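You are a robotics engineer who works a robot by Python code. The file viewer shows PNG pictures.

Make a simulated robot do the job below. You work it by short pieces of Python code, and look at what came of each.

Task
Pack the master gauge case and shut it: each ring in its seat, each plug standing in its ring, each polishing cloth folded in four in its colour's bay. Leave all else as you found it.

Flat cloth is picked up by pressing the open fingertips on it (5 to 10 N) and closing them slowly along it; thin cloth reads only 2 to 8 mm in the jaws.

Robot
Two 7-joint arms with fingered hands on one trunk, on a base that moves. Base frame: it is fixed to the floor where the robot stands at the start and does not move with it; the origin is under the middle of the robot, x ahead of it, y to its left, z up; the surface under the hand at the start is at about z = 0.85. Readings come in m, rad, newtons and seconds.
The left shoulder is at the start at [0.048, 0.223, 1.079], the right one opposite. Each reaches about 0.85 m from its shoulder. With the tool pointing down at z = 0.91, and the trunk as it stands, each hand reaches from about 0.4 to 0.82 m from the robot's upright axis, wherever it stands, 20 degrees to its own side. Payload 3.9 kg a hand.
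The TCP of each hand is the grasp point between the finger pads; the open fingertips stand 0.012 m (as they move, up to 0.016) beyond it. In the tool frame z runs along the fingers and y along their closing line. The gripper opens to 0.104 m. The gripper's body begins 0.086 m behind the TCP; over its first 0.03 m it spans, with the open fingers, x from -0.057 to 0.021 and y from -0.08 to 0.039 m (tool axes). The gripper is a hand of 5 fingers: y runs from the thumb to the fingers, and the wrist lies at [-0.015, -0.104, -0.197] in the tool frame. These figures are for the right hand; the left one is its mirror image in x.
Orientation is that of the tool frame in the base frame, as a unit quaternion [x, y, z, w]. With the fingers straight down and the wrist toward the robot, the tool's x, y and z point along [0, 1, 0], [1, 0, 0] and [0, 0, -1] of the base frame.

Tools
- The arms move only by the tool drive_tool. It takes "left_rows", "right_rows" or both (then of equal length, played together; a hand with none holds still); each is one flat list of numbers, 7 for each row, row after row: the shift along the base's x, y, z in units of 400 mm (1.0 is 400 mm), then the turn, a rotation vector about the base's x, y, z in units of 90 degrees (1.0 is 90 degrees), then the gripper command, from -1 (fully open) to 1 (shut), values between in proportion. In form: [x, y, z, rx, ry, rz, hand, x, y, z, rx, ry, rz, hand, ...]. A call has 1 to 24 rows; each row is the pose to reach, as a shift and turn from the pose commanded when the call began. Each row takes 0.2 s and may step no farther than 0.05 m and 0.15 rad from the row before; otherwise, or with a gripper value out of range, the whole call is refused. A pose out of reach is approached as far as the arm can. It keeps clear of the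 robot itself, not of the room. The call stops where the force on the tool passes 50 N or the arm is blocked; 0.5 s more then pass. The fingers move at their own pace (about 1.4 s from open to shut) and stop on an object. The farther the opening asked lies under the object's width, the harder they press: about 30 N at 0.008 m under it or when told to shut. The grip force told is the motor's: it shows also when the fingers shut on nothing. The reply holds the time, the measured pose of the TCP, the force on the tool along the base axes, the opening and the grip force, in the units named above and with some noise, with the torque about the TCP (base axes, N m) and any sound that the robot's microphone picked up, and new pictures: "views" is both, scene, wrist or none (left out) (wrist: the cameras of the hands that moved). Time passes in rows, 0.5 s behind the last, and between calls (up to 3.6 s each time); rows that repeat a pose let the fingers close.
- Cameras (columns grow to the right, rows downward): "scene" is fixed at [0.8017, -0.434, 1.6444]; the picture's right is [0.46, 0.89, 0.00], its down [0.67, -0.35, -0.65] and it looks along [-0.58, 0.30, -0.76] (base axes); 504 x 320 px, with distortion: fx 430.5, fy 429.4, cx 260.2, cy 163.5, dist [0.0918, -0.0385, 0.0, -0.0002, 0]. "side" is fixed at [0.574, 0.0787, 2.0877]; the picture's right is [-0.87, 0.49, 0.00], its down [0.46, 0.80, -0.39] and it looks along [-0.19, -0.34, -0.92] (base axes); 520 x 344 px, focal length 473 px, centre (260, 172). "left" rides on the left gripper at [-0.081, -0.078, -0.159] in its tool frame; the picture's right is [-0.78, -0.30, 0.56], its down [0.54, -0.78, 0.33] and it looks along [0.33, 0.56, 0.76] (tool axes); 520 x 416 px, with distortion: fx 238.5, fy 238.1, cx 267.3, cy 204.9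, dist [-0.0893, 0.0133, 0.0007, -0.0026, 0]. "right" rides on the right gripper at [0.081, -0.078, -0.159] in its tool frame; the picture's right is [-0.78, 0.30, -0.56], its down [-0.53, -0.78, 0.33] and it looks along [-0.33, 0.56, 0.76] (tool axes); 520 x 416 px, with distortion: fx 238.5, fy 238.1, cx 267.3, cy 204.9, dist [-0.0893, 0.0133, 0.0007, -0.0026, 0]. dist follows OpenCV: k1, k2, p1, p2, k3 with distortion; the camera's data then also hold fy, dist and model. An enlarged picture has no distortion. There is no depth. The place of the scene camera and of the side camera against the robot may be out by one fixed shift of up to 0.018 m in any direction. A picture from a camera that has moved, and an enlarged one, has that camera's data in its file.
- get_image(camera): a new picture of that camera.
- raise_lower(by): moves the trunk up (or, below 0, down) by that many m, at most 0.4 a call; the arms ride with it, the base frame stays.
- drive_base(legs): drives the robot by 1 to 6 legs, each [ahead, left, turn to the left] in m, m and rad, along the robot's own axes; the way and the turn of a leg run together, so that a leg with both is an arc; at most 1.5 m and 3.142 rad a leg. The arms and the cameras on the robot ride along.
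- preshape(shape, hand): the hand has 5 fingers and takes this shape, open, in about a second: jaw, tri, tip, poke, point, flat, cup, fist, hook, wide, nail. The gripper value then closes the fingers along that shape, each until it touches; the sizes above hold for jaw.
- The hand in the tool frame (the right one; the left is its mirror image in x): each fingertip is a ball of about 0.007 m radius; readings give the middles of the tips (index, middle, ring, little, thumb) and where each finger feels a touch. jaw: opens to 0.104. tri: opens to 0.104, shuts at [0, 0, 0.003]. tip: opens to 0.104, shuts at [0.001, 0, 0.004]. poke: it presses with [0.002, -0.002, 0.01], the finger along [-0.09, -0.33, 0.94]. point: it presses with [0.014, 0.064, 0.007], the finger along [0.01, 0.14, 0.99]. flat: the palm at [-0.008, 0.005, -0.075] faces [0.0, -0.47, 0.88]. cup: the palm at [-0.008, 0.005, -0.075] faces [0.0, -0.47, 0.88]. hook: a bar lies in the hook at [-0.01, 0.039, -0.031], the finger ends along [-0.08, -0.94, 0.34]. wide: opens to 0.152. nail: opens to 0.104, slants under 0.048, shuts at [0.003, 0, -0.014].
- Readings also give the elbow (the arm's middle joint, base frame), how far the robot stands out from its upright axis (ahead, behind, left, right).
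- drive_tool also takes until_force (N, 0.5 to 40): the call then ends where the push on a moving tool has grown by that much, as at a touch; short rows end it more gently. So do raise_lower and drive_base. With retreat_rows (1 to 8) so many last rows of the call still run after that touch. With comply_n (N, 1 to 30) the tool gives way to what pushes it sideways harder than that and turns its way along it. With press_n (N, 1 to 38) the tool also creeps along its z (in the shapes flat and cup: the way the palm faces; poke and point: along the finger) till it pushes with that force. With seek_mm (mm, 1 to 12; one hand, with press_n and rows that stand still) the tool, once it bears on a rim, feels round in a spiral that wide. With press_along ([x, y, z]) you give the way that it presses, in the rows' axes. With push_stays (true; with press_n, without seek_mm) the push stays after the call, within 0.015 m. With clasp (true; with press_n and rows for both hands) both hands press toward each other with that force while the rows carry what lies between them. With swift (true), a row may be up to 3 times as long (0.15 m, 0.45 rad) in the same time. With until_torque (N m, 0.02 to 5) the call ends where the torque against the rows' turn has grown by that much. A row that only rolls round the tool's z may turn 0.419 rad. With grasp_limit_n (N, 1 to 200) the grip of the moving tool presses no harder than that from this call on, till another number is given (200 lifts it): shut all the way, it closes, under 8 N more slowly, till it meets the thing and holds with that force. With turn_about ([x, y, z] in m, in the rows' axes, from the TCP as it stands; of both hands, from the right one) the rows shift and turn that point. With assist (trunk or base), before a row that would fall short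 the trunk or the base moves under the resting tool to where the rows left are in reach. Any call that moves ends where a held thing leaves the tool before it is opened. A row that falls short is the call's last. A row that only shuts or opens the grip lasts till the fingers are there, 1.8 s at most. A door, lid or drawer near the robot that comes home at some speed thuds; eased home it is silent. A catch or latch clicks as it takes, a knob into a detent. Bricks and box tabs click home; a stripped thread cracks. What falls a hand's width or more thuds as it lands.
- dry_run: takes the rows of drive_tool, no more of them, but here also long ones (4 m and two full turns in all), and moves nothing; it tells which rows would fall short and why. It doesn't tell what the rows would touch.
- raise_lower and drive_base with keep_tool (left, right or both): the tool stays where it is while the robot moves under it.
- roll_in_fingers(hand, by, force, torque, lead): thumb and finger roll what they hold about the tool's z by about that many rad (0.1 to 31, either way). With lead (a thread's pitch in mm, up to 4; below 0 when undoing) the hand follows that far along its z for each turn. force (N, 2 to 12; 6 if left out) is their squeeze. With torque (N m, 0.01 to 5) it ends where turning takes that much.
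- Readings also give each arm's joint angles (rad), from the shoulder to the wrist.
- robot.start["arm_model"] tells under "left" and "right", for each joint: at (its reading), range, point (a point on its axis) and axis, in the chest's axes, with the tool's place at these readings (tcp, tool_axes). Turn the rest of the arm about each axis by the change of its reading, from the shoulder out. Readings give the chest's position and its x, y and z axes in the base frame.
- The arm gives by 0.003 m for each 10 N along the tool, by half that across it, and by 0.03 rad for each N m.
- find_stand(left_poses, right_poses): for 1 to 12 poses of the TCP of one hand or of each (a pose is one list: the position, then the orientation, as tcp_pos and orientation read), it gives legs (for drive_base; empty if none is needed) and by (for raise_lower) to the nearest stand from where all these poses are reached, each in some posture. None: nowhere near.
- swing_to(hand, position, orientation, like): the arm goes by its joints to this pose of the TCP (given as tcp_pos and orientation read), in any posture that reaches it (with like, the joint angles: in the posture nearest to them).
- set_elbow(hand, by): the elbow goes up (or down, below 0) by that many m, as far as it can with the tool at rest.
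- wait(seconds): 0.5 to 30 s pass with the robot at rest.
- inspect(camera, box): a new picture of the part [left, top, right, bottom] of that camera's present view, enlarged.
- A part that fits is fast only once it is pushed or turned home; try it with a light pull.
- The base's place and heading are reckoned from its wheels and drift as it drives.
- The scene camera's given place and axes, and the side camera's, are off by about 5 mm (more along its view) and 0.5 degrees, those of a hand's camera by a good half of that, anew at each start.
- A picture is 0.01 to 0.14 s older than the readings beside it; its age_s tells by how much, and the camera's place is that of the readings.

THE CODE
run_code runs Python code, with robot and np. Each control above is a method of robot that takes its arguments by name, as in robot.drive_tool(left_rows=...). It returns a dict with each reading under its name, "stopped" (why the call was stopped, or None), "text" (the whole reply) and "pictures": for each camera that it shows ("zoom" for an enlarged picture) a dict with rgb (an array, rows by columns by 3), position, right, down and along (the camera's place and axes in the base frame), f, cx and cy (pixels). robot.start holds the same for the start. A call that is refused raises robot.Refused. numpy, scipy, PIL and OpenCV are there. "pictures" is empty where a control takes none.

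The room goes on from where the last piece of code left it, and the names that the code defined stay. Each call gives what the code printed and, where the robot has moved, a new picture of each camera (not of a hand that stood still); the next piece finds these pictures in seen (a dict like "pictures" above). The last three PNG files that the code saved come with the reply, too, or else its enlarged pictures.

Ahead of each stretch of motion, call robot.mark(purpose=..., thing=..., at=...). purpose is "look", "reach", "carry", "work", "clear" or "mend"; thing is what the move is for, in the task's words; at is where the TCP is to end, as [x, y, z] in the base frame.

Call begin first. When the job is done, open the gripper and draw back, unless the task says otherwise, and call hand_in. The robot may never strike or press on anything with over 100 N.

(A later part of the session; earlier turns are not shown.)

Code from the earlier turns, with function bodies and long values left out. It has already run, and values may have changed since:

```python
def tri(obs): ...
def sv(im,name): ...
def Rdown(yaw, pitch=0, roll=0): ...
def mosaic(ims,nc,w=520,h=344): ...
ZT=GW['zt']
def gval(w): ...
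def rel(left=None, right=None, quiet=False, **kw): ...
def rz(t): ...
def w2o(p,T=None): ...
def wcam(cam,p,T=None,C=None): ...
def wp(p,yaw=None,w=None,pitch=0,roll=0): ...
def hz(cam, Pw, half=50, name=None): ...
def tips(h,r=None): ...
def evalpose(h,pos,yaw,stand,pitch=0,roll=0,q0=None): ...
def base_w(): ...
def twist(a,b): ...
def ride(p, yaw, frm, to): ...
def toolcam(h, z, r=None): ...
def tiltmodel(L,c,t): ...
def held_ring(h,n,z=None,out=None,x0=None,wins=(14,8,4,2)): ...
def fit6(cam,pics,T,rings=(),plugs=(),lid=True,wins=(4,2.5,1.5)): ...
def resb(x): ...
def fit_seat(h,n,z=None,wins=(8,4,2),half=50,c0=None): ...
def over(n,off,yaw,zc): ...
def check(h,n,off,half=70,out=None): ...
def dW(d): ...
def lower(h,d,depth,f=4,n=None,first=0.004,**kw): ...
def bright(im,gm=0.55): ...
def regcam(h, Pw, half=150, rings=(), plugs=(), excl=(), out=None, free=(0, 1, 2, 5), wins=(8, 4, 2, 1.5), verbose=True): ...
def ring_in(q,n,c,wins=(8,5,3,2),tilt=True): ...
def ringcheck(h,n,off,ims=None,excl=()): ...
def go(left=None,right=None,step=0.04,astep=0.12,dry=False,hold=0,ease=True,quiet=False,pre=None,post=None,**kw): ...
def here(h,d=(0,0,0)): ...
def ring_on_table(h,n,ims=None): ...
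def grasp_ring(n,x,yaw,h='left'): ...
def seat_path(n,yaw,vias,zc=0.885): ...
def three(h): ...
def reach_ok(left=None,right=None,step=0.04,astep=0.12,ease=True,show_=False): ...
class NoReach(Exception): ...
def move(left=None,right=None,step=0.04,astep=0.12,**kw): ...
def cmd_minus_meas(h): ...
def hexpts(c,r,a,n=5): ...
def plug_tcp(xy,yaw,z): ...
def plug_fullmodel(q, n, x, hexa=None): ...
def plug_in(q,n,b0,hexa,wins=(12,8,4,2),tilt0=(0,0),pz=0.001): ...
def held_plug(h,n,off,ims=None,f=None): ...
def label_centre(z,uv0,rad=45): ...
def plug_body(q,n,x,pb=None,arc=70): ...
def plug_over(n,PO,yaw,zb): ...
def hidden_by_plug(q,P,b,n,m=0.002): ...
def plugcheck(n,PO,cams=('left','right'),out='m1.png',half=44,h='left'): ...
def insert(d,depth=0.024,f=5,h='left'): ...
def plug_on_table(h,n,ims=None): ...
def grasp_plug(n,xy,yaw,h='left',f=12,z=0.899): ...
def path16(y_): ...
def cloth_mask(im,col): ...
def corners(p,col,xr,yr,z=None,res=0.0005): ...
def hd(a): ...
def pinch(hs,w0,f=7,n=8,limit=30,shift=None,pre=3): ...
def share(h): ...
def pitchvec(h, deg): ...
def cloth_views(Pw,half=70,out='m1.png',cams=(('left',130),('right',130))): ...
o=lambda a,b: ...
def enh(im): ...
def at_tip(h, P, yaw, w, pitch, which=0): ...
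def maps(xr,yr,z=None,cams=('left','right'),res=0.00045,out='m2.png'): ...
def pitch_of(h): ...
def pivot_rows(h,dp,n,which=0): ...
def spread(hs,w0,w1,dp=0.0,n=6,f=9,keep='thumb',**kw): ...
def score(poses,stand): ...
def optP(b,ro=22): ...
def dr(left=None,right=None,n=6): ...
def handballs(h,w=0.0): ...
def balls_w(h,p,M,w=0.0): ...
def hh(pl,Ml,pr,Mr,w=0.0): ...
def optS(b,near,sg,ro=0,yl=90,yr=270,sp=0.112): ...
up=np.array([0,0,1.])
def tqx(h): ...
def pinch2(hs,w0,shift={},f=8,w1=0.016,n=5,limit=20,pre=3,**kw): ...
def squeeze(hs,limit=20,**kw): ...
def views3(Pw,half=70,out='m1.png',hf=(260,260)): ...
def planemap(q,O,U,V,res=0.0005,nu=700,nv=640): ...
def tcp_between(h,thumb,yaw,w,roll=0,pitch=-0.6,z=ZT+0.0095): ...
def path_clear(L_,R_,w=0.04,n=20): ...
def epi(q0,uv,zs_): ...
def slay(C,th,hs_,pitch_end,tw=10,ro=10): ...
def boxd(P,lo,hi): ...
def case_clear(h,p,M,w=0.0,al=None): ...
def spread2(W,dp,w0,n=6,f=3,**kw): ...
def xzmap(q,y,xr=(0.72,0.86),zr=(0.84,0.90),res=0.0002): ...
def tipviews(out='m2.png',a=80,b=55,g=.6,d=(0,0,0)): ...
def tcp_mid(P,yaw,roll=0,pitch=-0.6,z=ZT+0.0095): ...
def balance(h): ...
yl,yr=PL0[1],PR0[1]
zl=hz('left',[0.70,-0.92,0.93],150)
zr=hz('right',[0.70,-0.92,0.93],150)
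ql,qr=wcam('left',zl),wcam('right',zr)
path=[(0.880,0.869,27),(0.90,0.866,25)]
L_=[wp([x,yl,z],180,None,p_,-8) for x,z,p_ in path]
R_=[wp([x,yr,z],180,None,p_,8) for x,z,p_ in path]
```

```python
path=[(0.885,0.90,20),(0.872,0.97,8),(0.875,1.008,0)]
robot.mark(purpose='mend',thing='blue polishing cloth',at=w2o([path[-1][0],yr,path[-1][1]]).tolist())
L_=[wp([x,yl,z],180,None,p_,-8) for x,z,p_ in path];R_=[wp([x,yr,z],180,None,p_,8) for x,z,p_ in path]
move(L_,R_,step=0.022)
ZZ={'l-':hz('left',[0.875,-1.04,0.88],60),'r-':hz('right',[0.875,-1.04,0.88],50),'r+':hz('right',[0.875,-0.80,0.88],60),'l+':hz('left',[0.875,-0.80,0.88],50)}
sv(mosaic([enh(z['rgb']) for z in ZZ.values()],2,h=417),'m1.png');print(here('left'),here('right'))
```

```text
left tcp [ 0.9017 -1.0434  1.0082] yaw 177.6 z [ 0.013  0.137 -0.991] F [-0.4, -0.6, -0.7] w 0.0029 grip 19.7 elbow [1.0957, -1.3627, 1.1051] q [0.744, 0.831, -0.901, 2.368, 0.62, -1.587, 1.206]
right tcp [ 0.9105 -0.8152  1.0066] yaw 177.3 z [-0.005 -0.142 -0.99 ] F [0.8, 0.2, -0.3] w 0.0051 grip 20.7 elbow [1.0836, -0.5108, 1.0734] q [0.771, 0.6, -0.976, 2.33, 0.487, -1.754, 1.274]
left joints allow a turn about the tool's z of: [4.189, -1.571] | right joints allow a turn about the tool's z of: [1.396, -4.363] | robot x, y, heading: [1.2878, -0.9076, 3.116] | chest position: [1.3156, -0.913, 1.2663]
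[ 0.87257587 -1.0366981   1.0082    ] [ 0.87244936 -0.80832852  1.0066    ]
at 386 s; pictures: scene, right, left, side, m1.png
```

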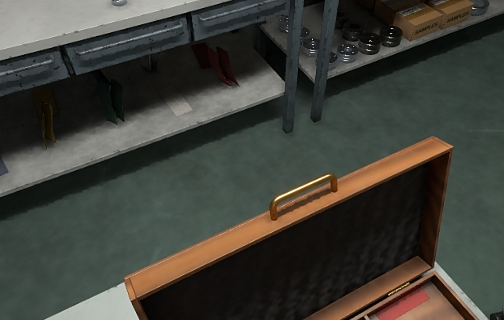

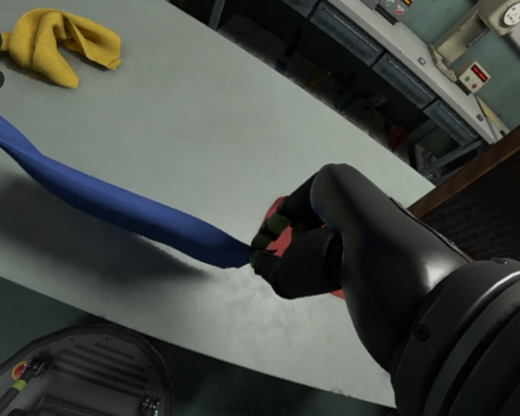

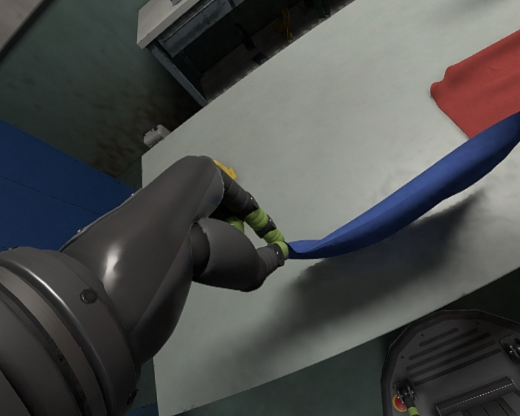

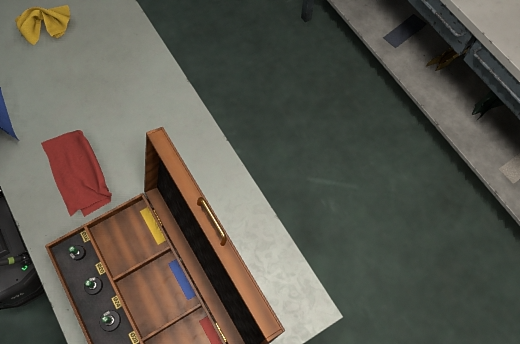

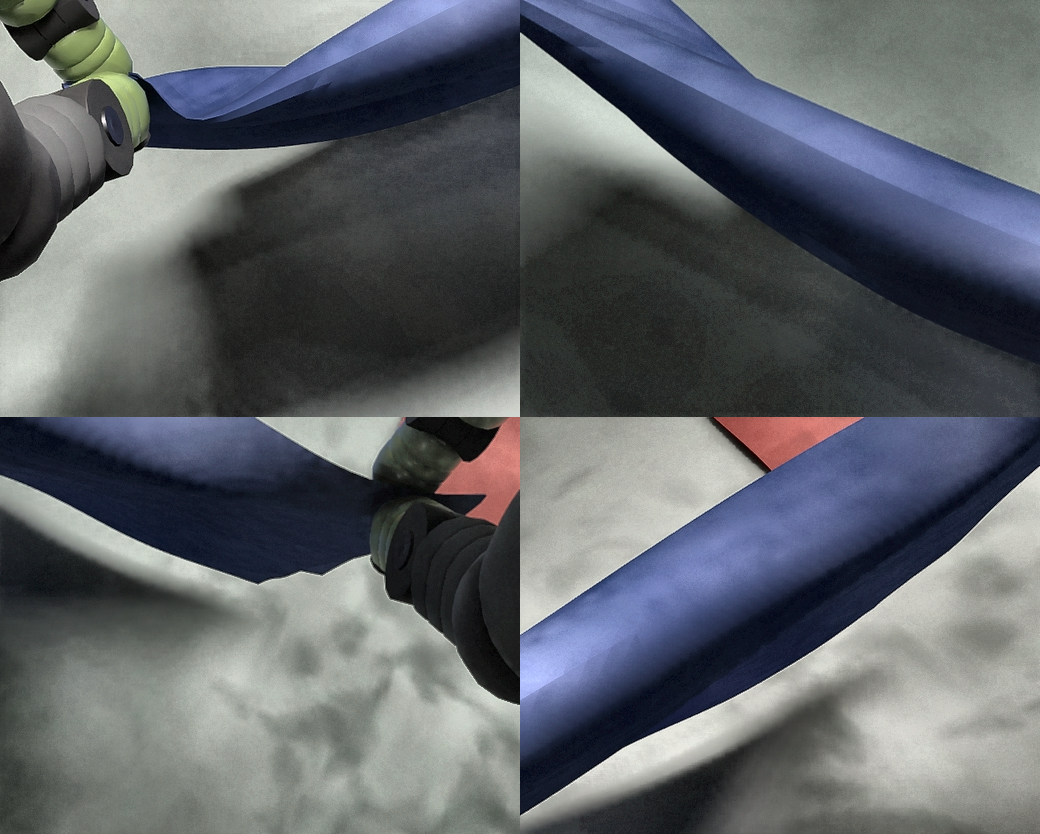

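```python
path=[(0.852,0.992,-2),(0.812,0.972,-5),(0.742,0.905,-12),(0.705,0.876,-16)]
robot.mark(purpose='mend',thing='blue polishing cloth',at=w2o([path[-1][0],yr,path[-1][1]]).tolist())
L_=[wp([x,yl,z],180,None,p_,-8) for x,z,p_ in path];R_=[wp([x,yr,z],180,None,p_,8) for x,z,p_ in path]
move(L_,R_,step=0.018)
PP=maps((0.66,0.88),(-1.09,-0.76),z=ZT+0.002,cams=('left','right'),res=0.00045)
views3([0.76,-0.92,0.86],60,hf=(200,200))
```

```text
left tcp [ 0.7345 -1.037   0.8751] yaw 177.6 z [ 0.274  0.13  -0.953] F [-0.9, 0.0, 0.3] w 0.0028 grip 19.8 elbow [1.026, -1.2613, 1.0842] q [0.887, 0.475, -0.977, 1.342, 0.796, -1.264, 0.733]
right tcp [ 0.7437 -0.8045  0.8768] yaw 177.9 z [ 0.264 -0.144 -0.954] F [0.4, -1.1, 0.8] w 0.0049 grip 20.3 elbow [1.0344, -0.5831, 1.0747] q [0.89, 0.358, -0.983, 1.316, 0.71, -1.309, 0.815]
left joints allow a turn about the tool's z of: [1.396, -1.571] | right joints allow a turn about the tool's z of: [1.396, -1.396] | robot x, y, heading: [1.2878, -0.9076, 3.116] | chest position: [1.3123, -0.9127, 1.2654]
at 391 s; pictures: scene, right, left, side, m2.png, m1.png
```

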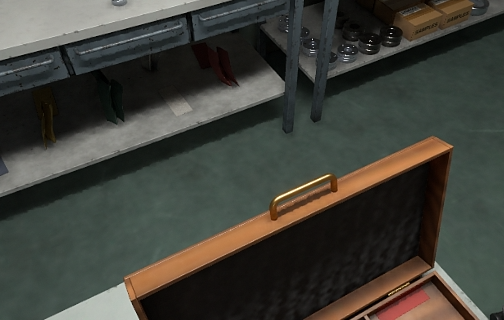

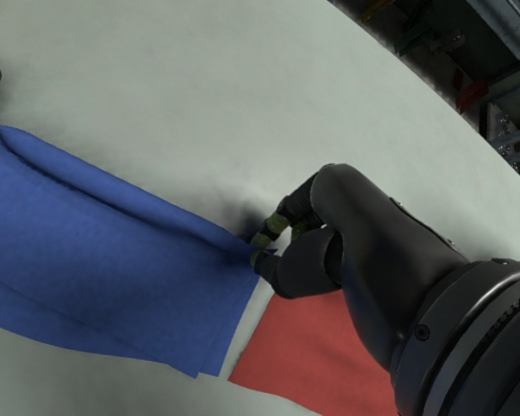

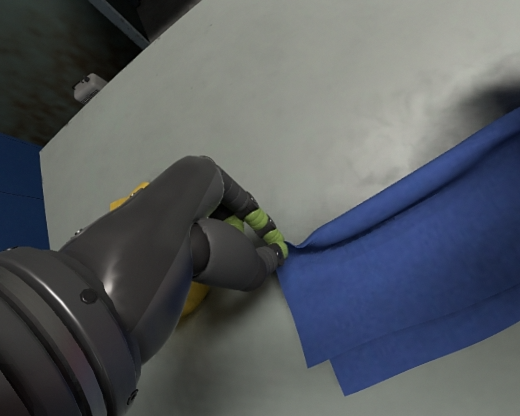

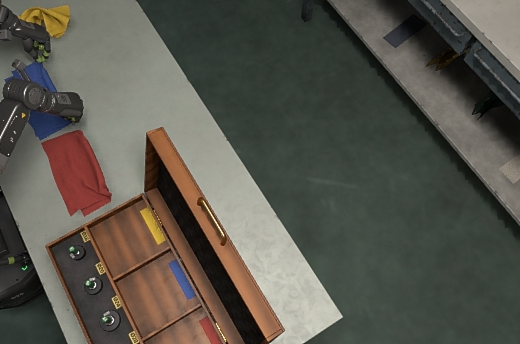

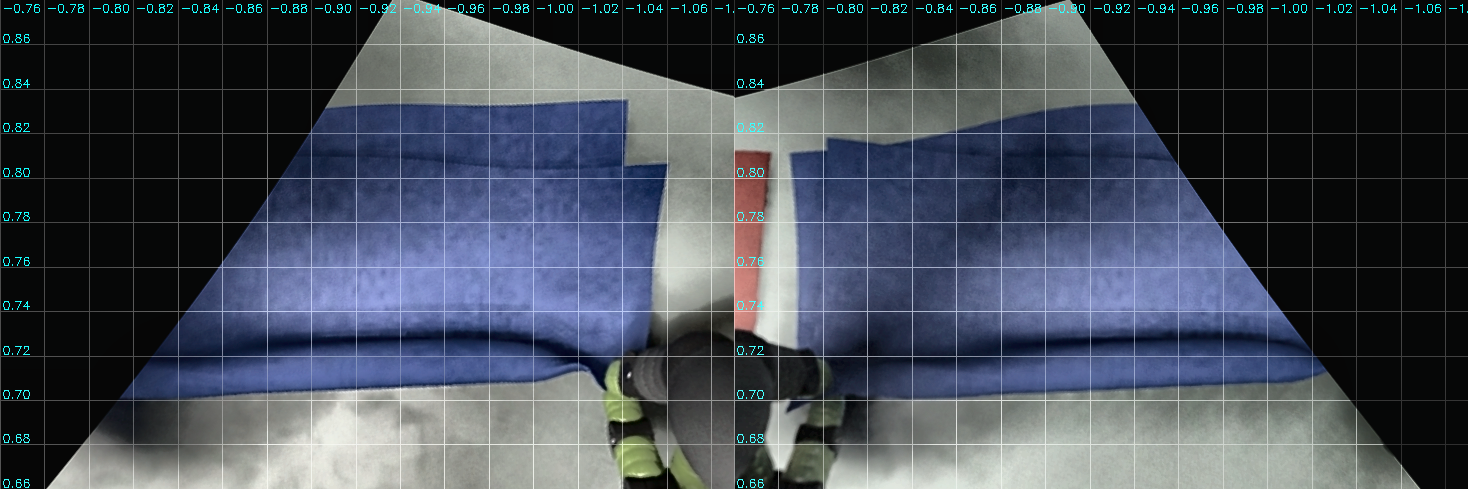

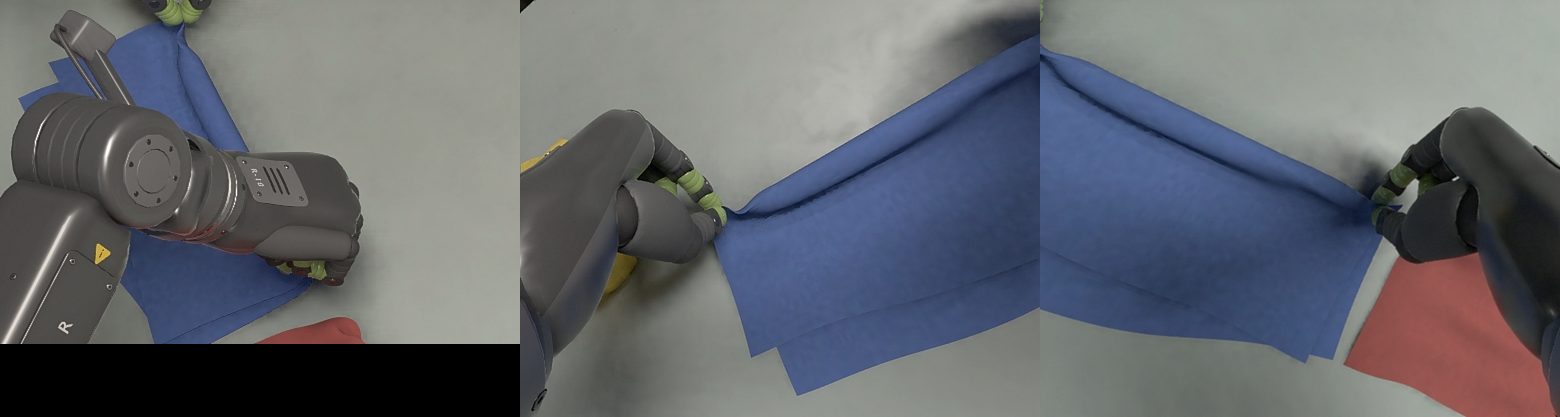

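```python
robot.mark(purpose='clear',thing='blue polishing cloth',at=w2o([0.78,-0.83,0.95]).tolist())
move([wp([0.695,yl,0.871],180,None,-33,-8)],[wp([0.695,yr,0.871],180,None,-33,8)],astep=0.1,quiet=True,post={'left':gval(0.016),'right':gval(0.016)})
L_=[wp([0.694,yl,0.882],180,0.03,-30,-8),wp([0.70,yl,0.92],165,0.04,-15,-4),wp([0.715,-1.01,0.955],130,0.055,-2,6)]
R_=[wp([0.694,yr,0.882],180,0.03,-30,8),wp([0.73,yr,0.92],195,0.04,-15,2),wp([0.79,-0.83,0.955],230,0.055,-2,-12)]
print(path_clear(L_,R_,0.055))
move(L_,R_,step=0.025)
PP=maps((0.64,0.88),(-1.09,-0.76),z=ZT+0.002,cams=('left','right'),res=0.00045)
views3([0.76,-0.92,0.86],60,hf=(200,200))
```

```text
0.041245867486164156
left tcp [ 0.746  -1.0091  0.9556] yaw 127.8 z [-0.054 -0.09  -0.994] F [0.6, -0.5, -0.7] w 0.0538 grip 0.0 elbow [1.0266, -1.2962, 1.1145] q [0.969, 0.585, -1.014, 1.574, 1.031, -1.129, -0.103]
right tcp [ 0.8278 -0.8326  0.9537] yaw -132.4 z [-0.129  0.163 -0.978] F [-0.1, 0.2, 0.9] w 0.0538 grip 0.0 elbow [1.0593, -0.5165, 1.0988] q [0.911, 0.578, -1.119, 1.918, 0.719, -1.248, 0.244]
left joints allow a turn about the tool's z of: [1.745, -3.316] | right joints allow a turn about the tool's z of: [1.745, -3.316] | robot x, y, heading: [1.2878, -0.9076, 3.116] | chest position: [1.3141, -0.912, 1.2657]
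at 396 s; pictures: scene, right, left, side, m2.png, m1.png
```

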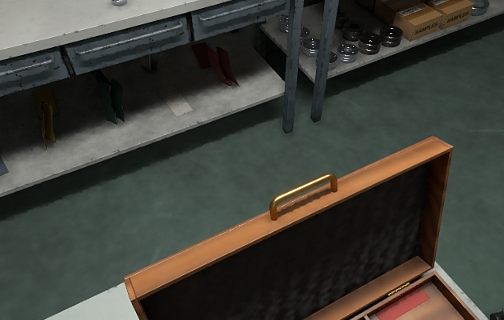

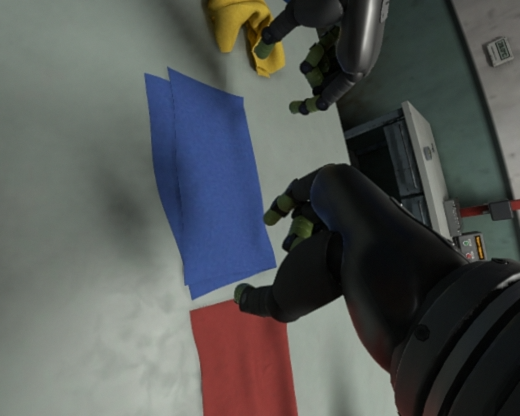

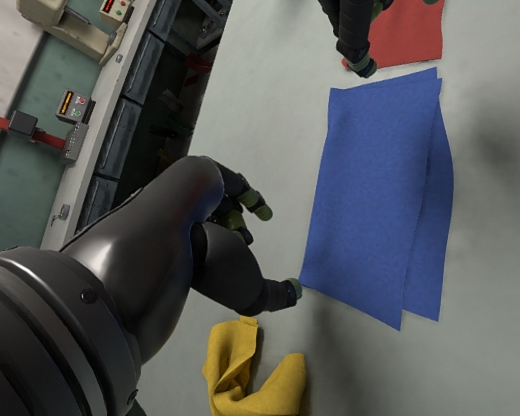

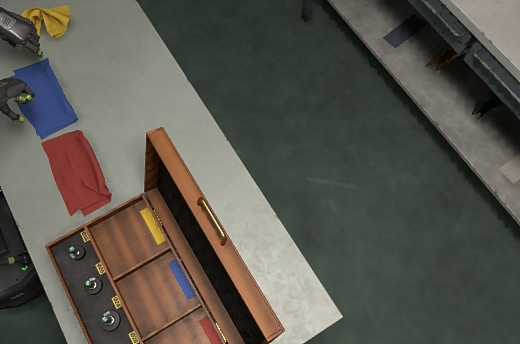

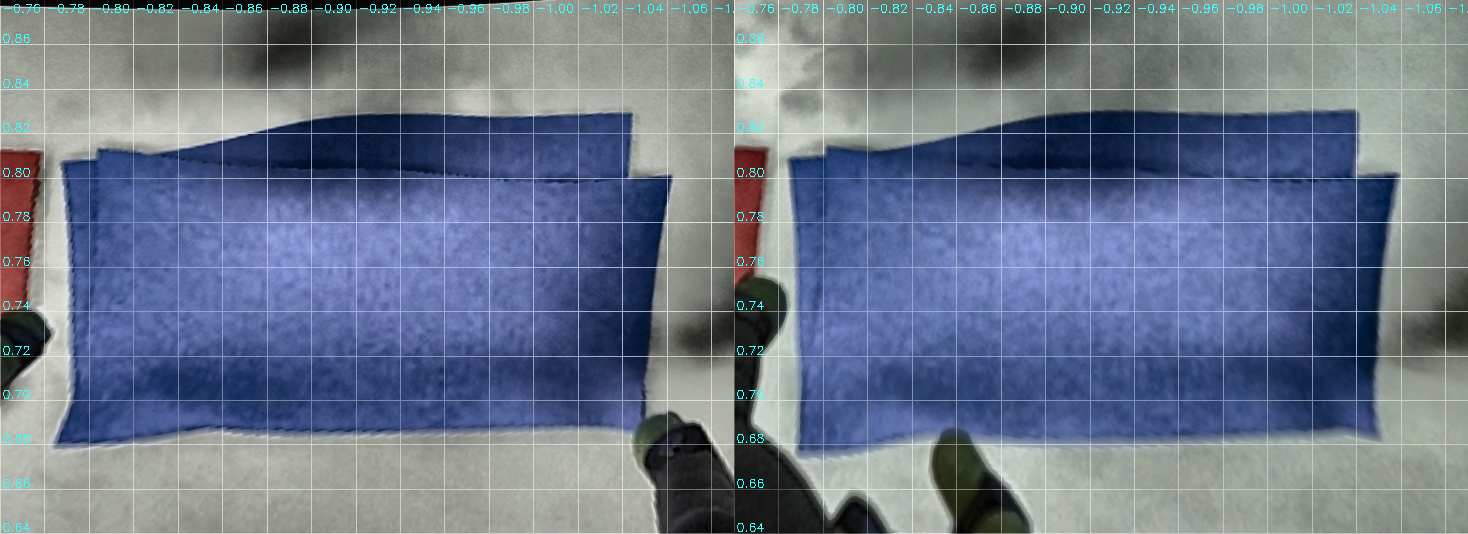

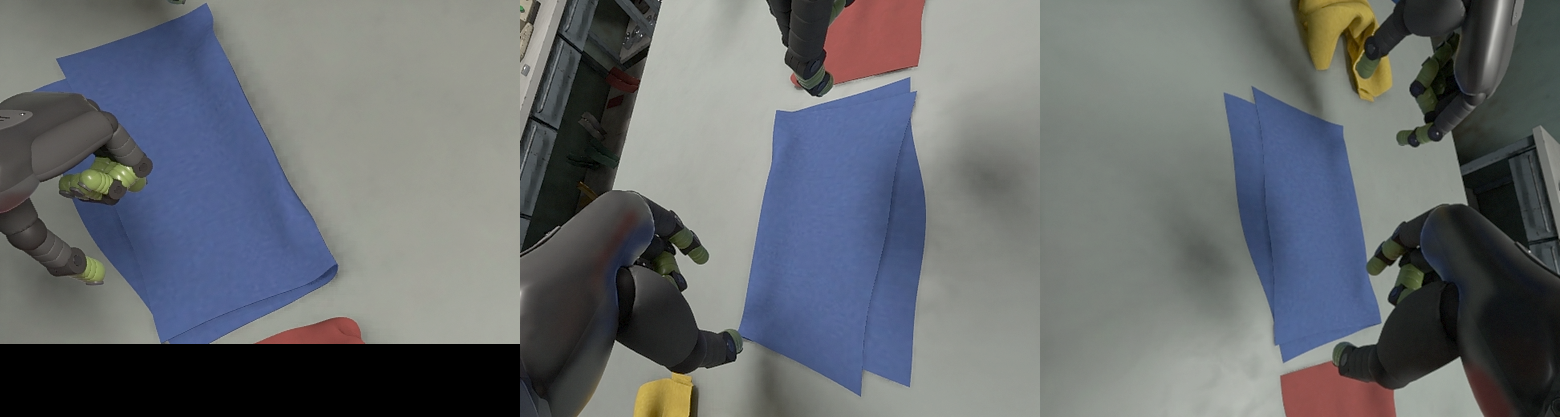

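```python
wr=0.06
TR=tcp_mid((0.8245,-0.94),271,-10,-0.5);TL=tcp_mid((0.781,-1.0515),172,-15,-0.4)
print(hh(TL,Rdown(172,0,-15),TR,Rdown(271,0,-10),0.06),hh(TL+[0.03,0.012,0],Rdown(172,0,-15),TR,Rdown(271,0,-10),0.06))
L_=[wp(TL+[-0.015,0,0.04],160,0.01,-0.4,-10),wp(TL+0.002*up,172,0.0,-0.4,-15)];R_=[wp(TR+[0,0.012,0.035],264,wr,-0.5,-10),wp(TR+0.002*up,271,wr,-0.5,-10)]
c_=path_clear(L_,R_,0.05);print(c_)
robot.mark(purpose='mend',thing='blue polishing cloth',at=w2o(TL).tolist())
if c_>0.012:
    move(L_,R_,step=0.025,quiet=True)
    rel(left=[(0,0,0)]*3,right=[(0,0,0)]*3,press_n=3,press_along=[0,0,-1],quiet=True)
    for h in('left','right'):share(h);print(h,tips(h)[[0,4]].round(4),'balance',round(balance(h),2))
    tipviews(a=100,b=80)
```

```text
0.05455329901688537 0.04460398128818904
0.056844176654394604
left F tool [-1.5 -0.2 -4.3] torque tool [ 0.026  0.024 -0.038] tips z [0.8601 0.8599] [-0.003, 0.0009, 0.0028] [0.0045, -0.0048, 0.001] None
left [[ 0.7802 -1.0486  0.8601]
 [ 0.7848 -1.057   0.8599]] balance 1.16
right F tool [-2.1 -1.  -1.9] torque tool [-0.036 -0.019  0.027] tips z [0.8577 0.859 ] [-0.0001, 0.037, 0.004] [0.0001, -0.0369, 0.0034] [[0.0031, 0.0396, 0.0123], None, None, None, None]
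right [[ 0.8248 -0.9762  0.8577]
 [ 0.824  -0.9024  0.859 ]] balance -0.65
at 400 s; pictures: scene, right, left, side, m2.png
```

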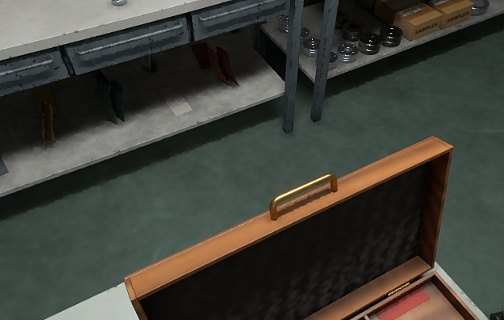

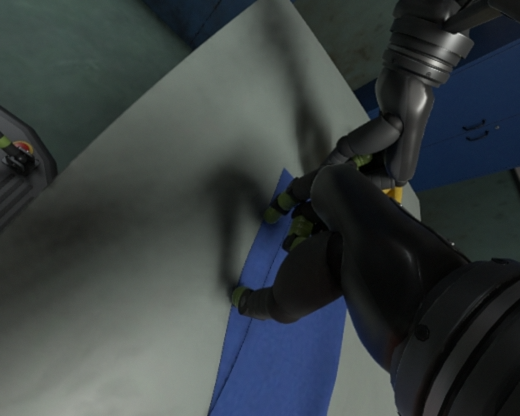

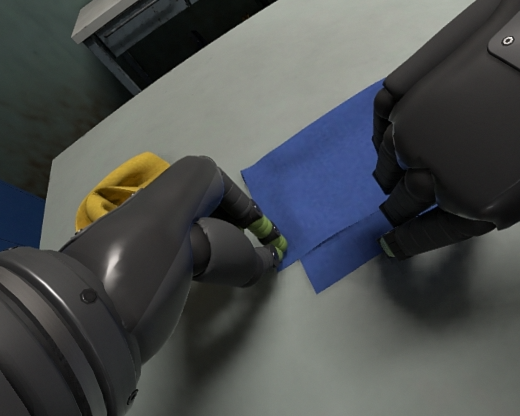

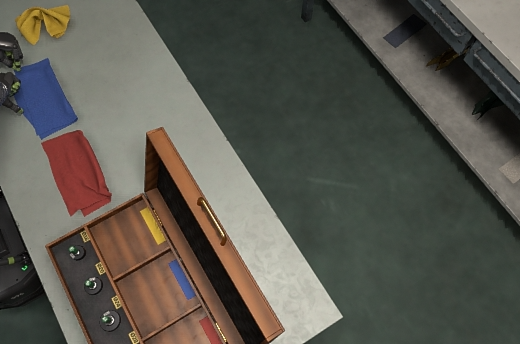

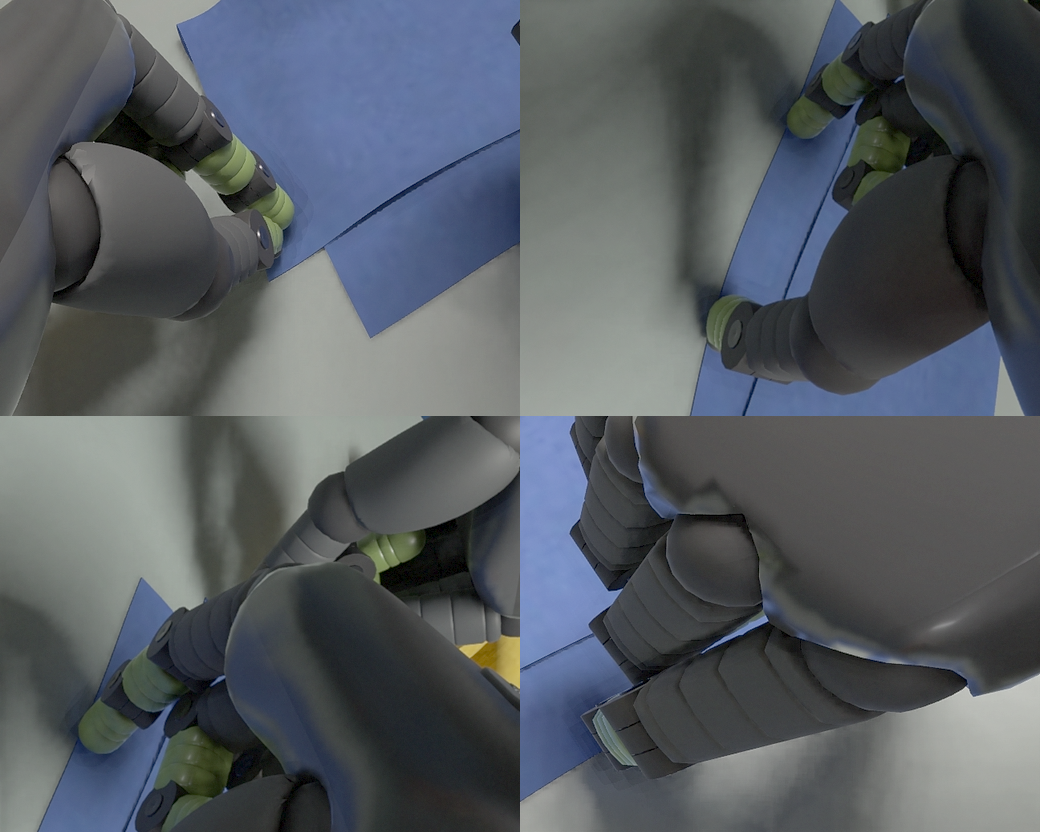

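```python
v=pitchvec('right',0.35);D=dW([0.016,0.007,0])
rel(left=[tuple(D*k/4) for k in range(0,5)],right=[(0,0,-0.0006,None,v)]*5,quiet=True)
for h in('left','right'):share(h);print(h,tips(h)[[0,4]].round(4),'balance',round(balance(h),2))
PP=maps((0.64,0.88),(-1.09,-0.76),z=ZT+0.002,cams=('left','side'),res=0.00045)
sv(enh(hz('left',[0.77,-1.0,ZT],130)['rgb']),'m1.png')
```

```text
left F tool [ 0.4 -1.1 -0. ] torque tool [-0.021 -0.026  0.016] tips z [0.8638 0.8602] [-0.0047, -0.011, -0.002] [0.0056, 0.0043, -0.0011] None
left [[ 0.808  -1.0443  0.8638]
 [ 0.7916 -1.0518  0.8602]] balance -4.02
right F tool [ 0.1 -0.5 -2.3] torque tool [-0.084 -0.008 -0.016] tips z [0.8579 0.8594] [-0.0001, 0.037, 0.004] [0.0007, -0.0382, 0.0027] [[0.0027, 0.04, 0.0119], None, None, None, None]
right [[ 0.8252 -0.9766  0.8579]
 [ 0.8251 -0.9014  0.8594]] balance -1.01
at 405 s; pictures: scene, left, side, m2.png, m1.png
```

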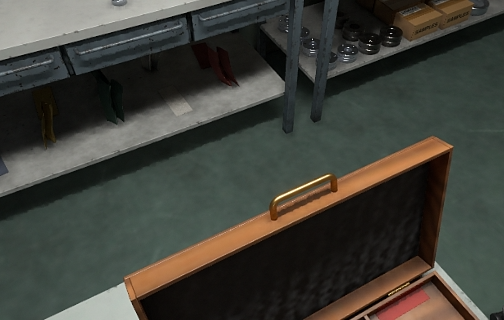

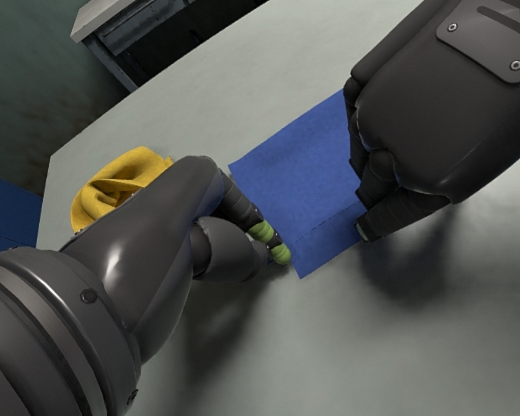

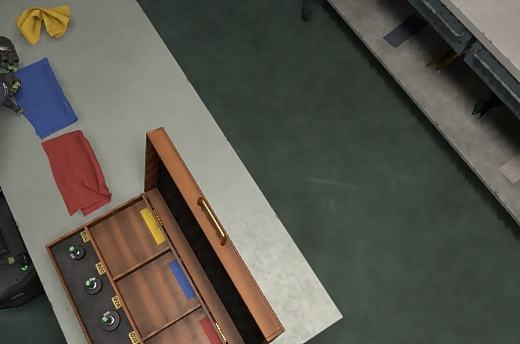

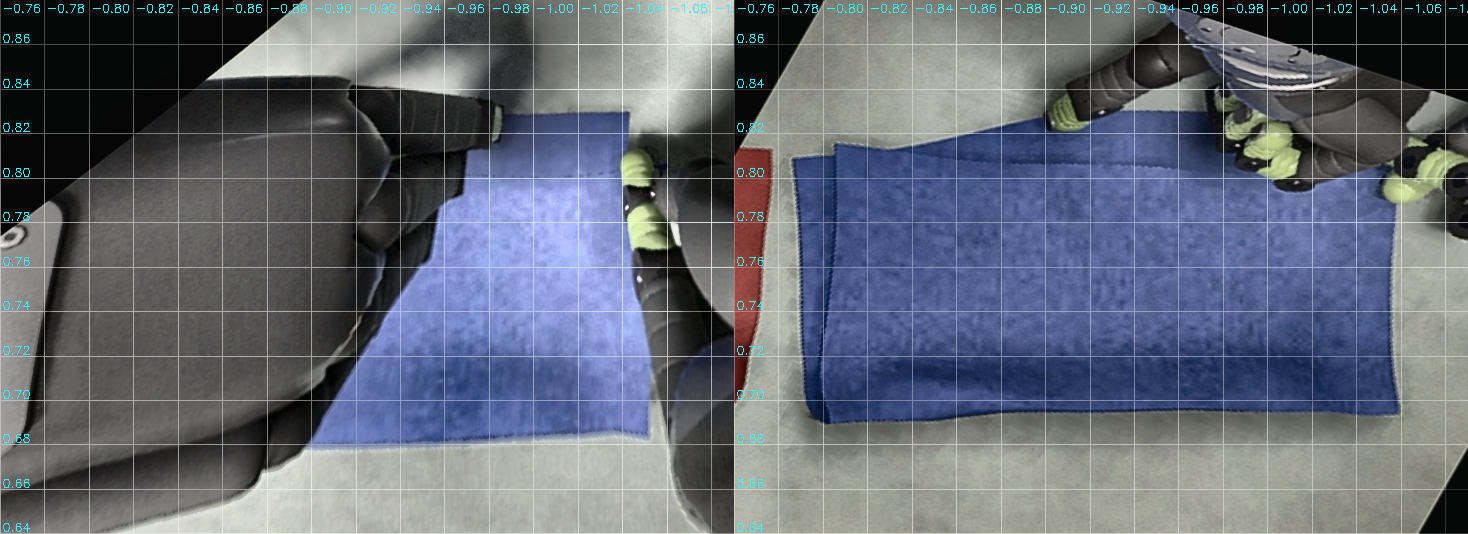

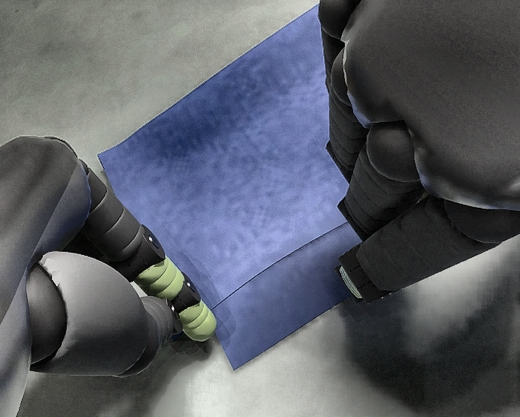

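```python
D=dW([0.016,0.006,0])
rel(left=[(0,0,0)]*2+[tuple(D*k/5) for k in range(1,6)],press_n=3,press_along=[0,0,-1],quiet=True)
for h in('left','right'):share(h);print(h,tips(h)[[0,4]].round(4))
PP=maps((0.64,0.88),(-1.09,-0.76),z=ZT+0.002,cams=('left','side'),res=0.00045)
sv(enh(hz('left',[0.77,-1.0,ZT],130)['rgb']),'m1.png')
```

```text
left F tool [-1.6  0.6 -1.4] torque tool [-0.042 -0.003  0.001] tips z [0.8624 0.8599] [-0.0047, -0.011, -0.002] [0.006, 0.0068, -0.0024] None
left [[ 0.8244 -1.0384  0.8624]
 [ 0.8054 -1.0464  0.8599]]
right F tool [-0.7  0.7 -3.4] torque tool [-0.053  0.041 -0.021] tips z [0.8582 0.8591] [-0.0002, 0.0193, 0.0041] [-0.0006, -0.0208, 0.0035] [[0.0029, 0.0224, 0.0119], None, None, None, None]
right [[ 0.8243 -0.9587  0.8582]
 [ 0.8234 -0.9186  0.8591]]
at 410 s; pictures: scene, right, left, side, m2.png, m1.png
```

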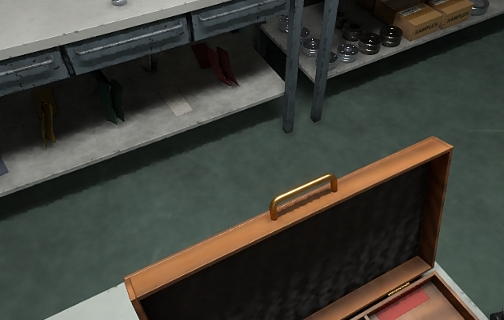

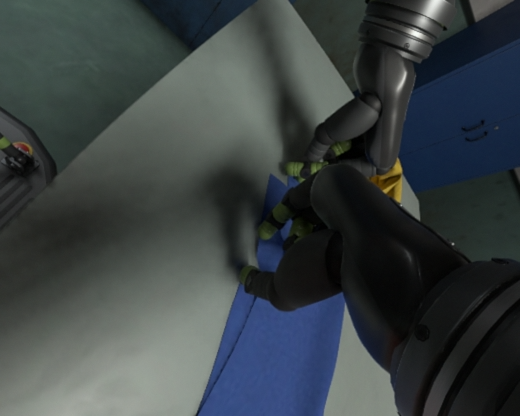

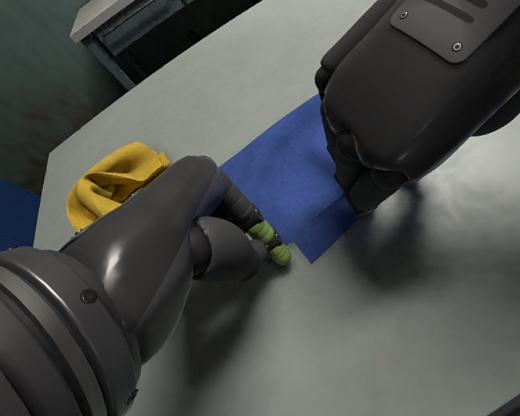

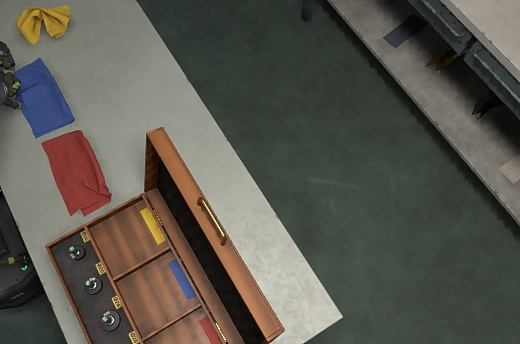

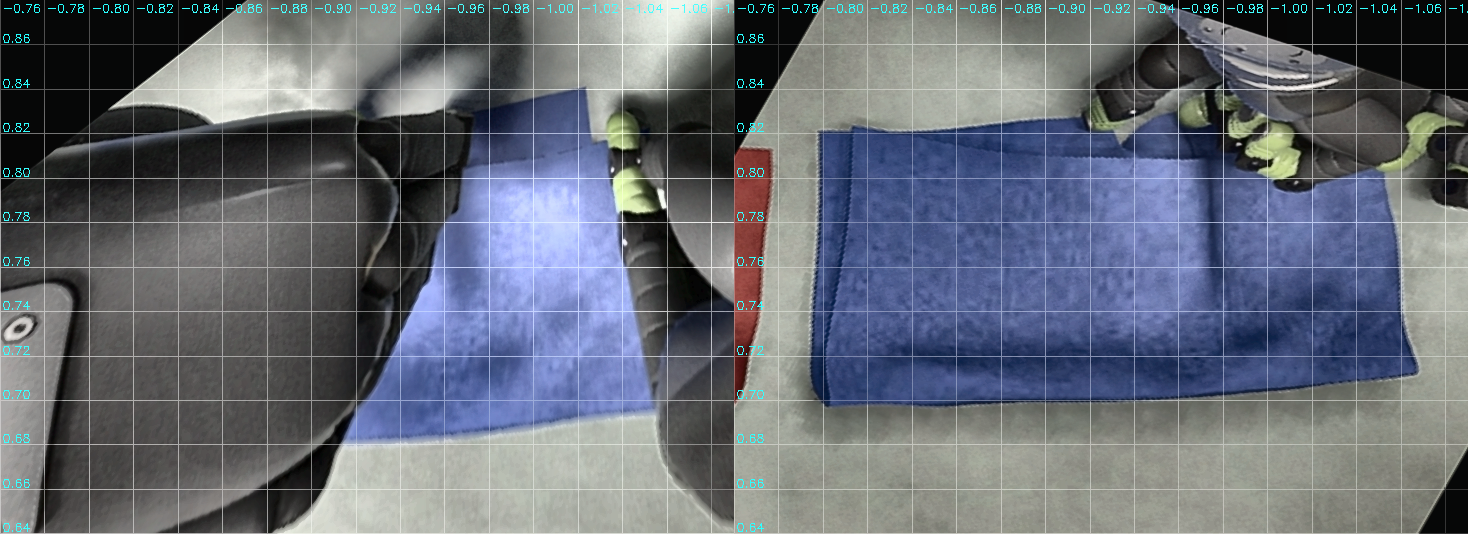

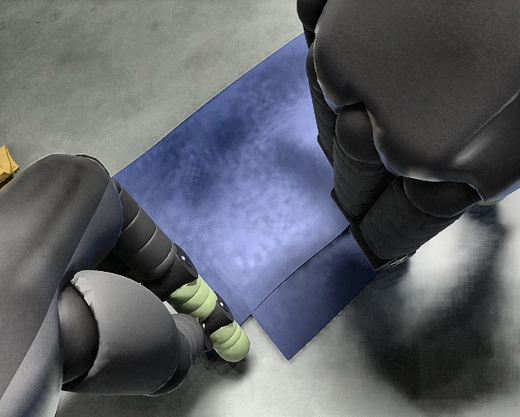

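```python
PR0=here('right')
go(right=[wp(PR0+[0,0,0.012]),wp(PR0+[-0.005,0.035,0.05],262,0.055,-0.5,-20)],step=0.015,quiet=True)
PP=maps((0.64,0.88),(-1.09,-0.76),z=ZT+0.002,cams=('left','side'),res=0.00045)
sv(mosaic([enh(hz('left',[0.77,-1.0,ZT],130)['rgb']),enh(hz('right',[0.80,-0.98,ZT],110)['rgb'])],2,h=417),'m1.png')
```

```text
at 415 s; pictures: scene, right, side, m2.png, m1.png
```

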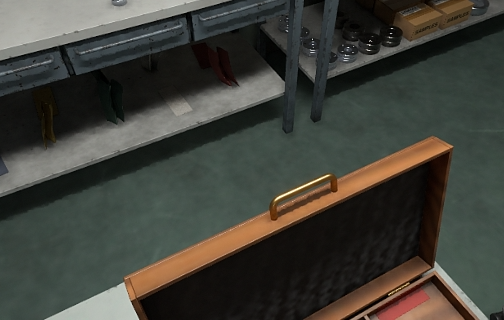

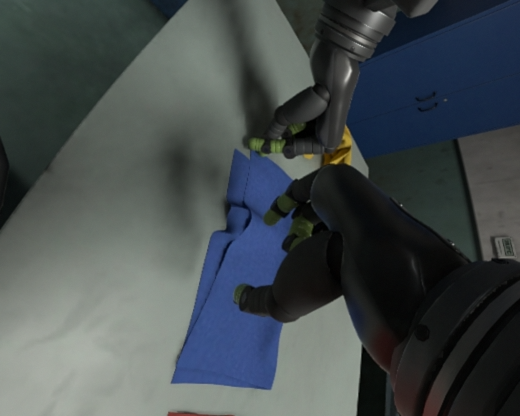

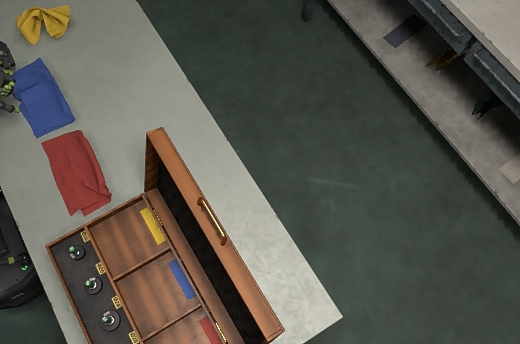

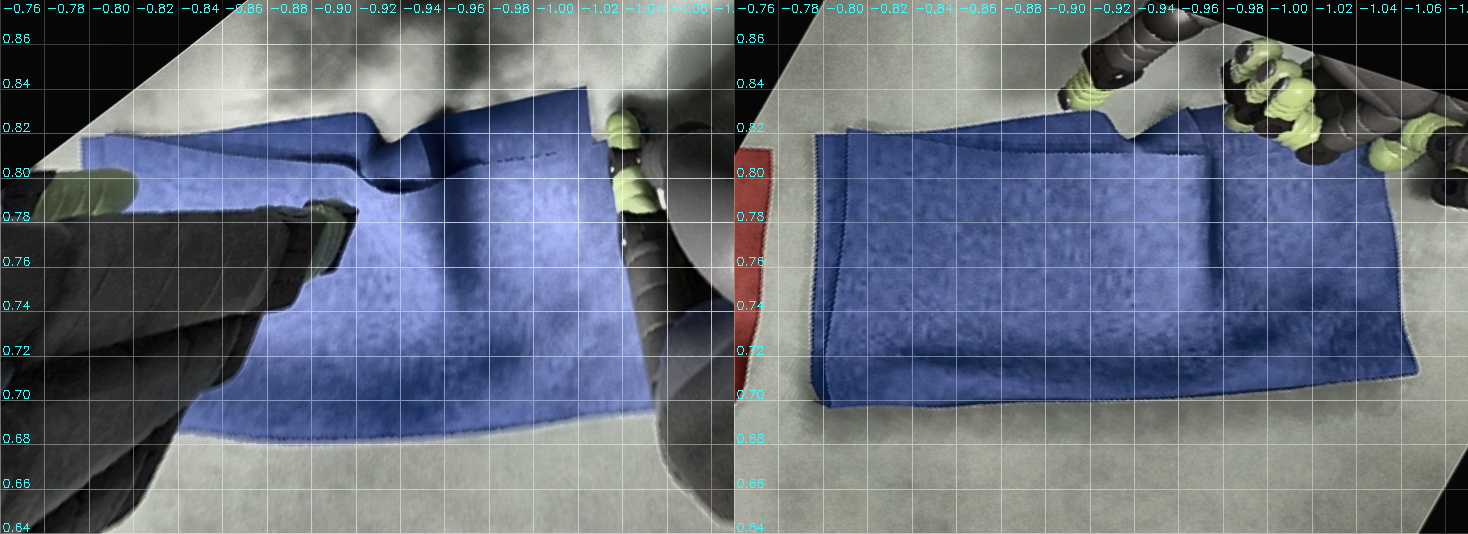

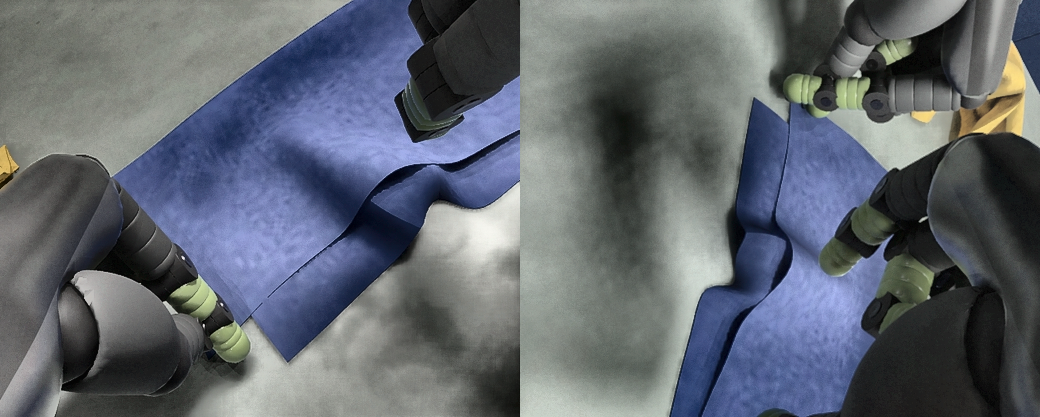

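```python
PL0=here('left')
robot.mark(purpose='reach',thing='blue polishing cloth',at=w2o([0.705,-0.93,0.92]).tolist())
L_=[wp(PL0+[0,0,0.015],172,0.0,0,-15),wp([0.765,-1.025,0.915],145,0.03,0,-3),wp([0.705,-0.95,0.925],97,0.055,-0.5,10)]
print(path_clear(L_,[wp(here('right'))],0.055))
move(L_,step=0.03,quiet=True)
PP=maps((0.64,0.88),(-1.09,-0.76),z=ZT+0.002,cams=('left','right','side'),res=0.00062)
sv(mosaic([enh(hz('left',[0.76,-0.93,ZT],190)['rgb']),enh(hz('right',[0.76,-0.93,ZT],190)['rgb'])],2,h=417),'m1.png')
```

```text
0.04638130513538163
at 419 s; pictures: scene, left, side, m2.png, m1.png
```

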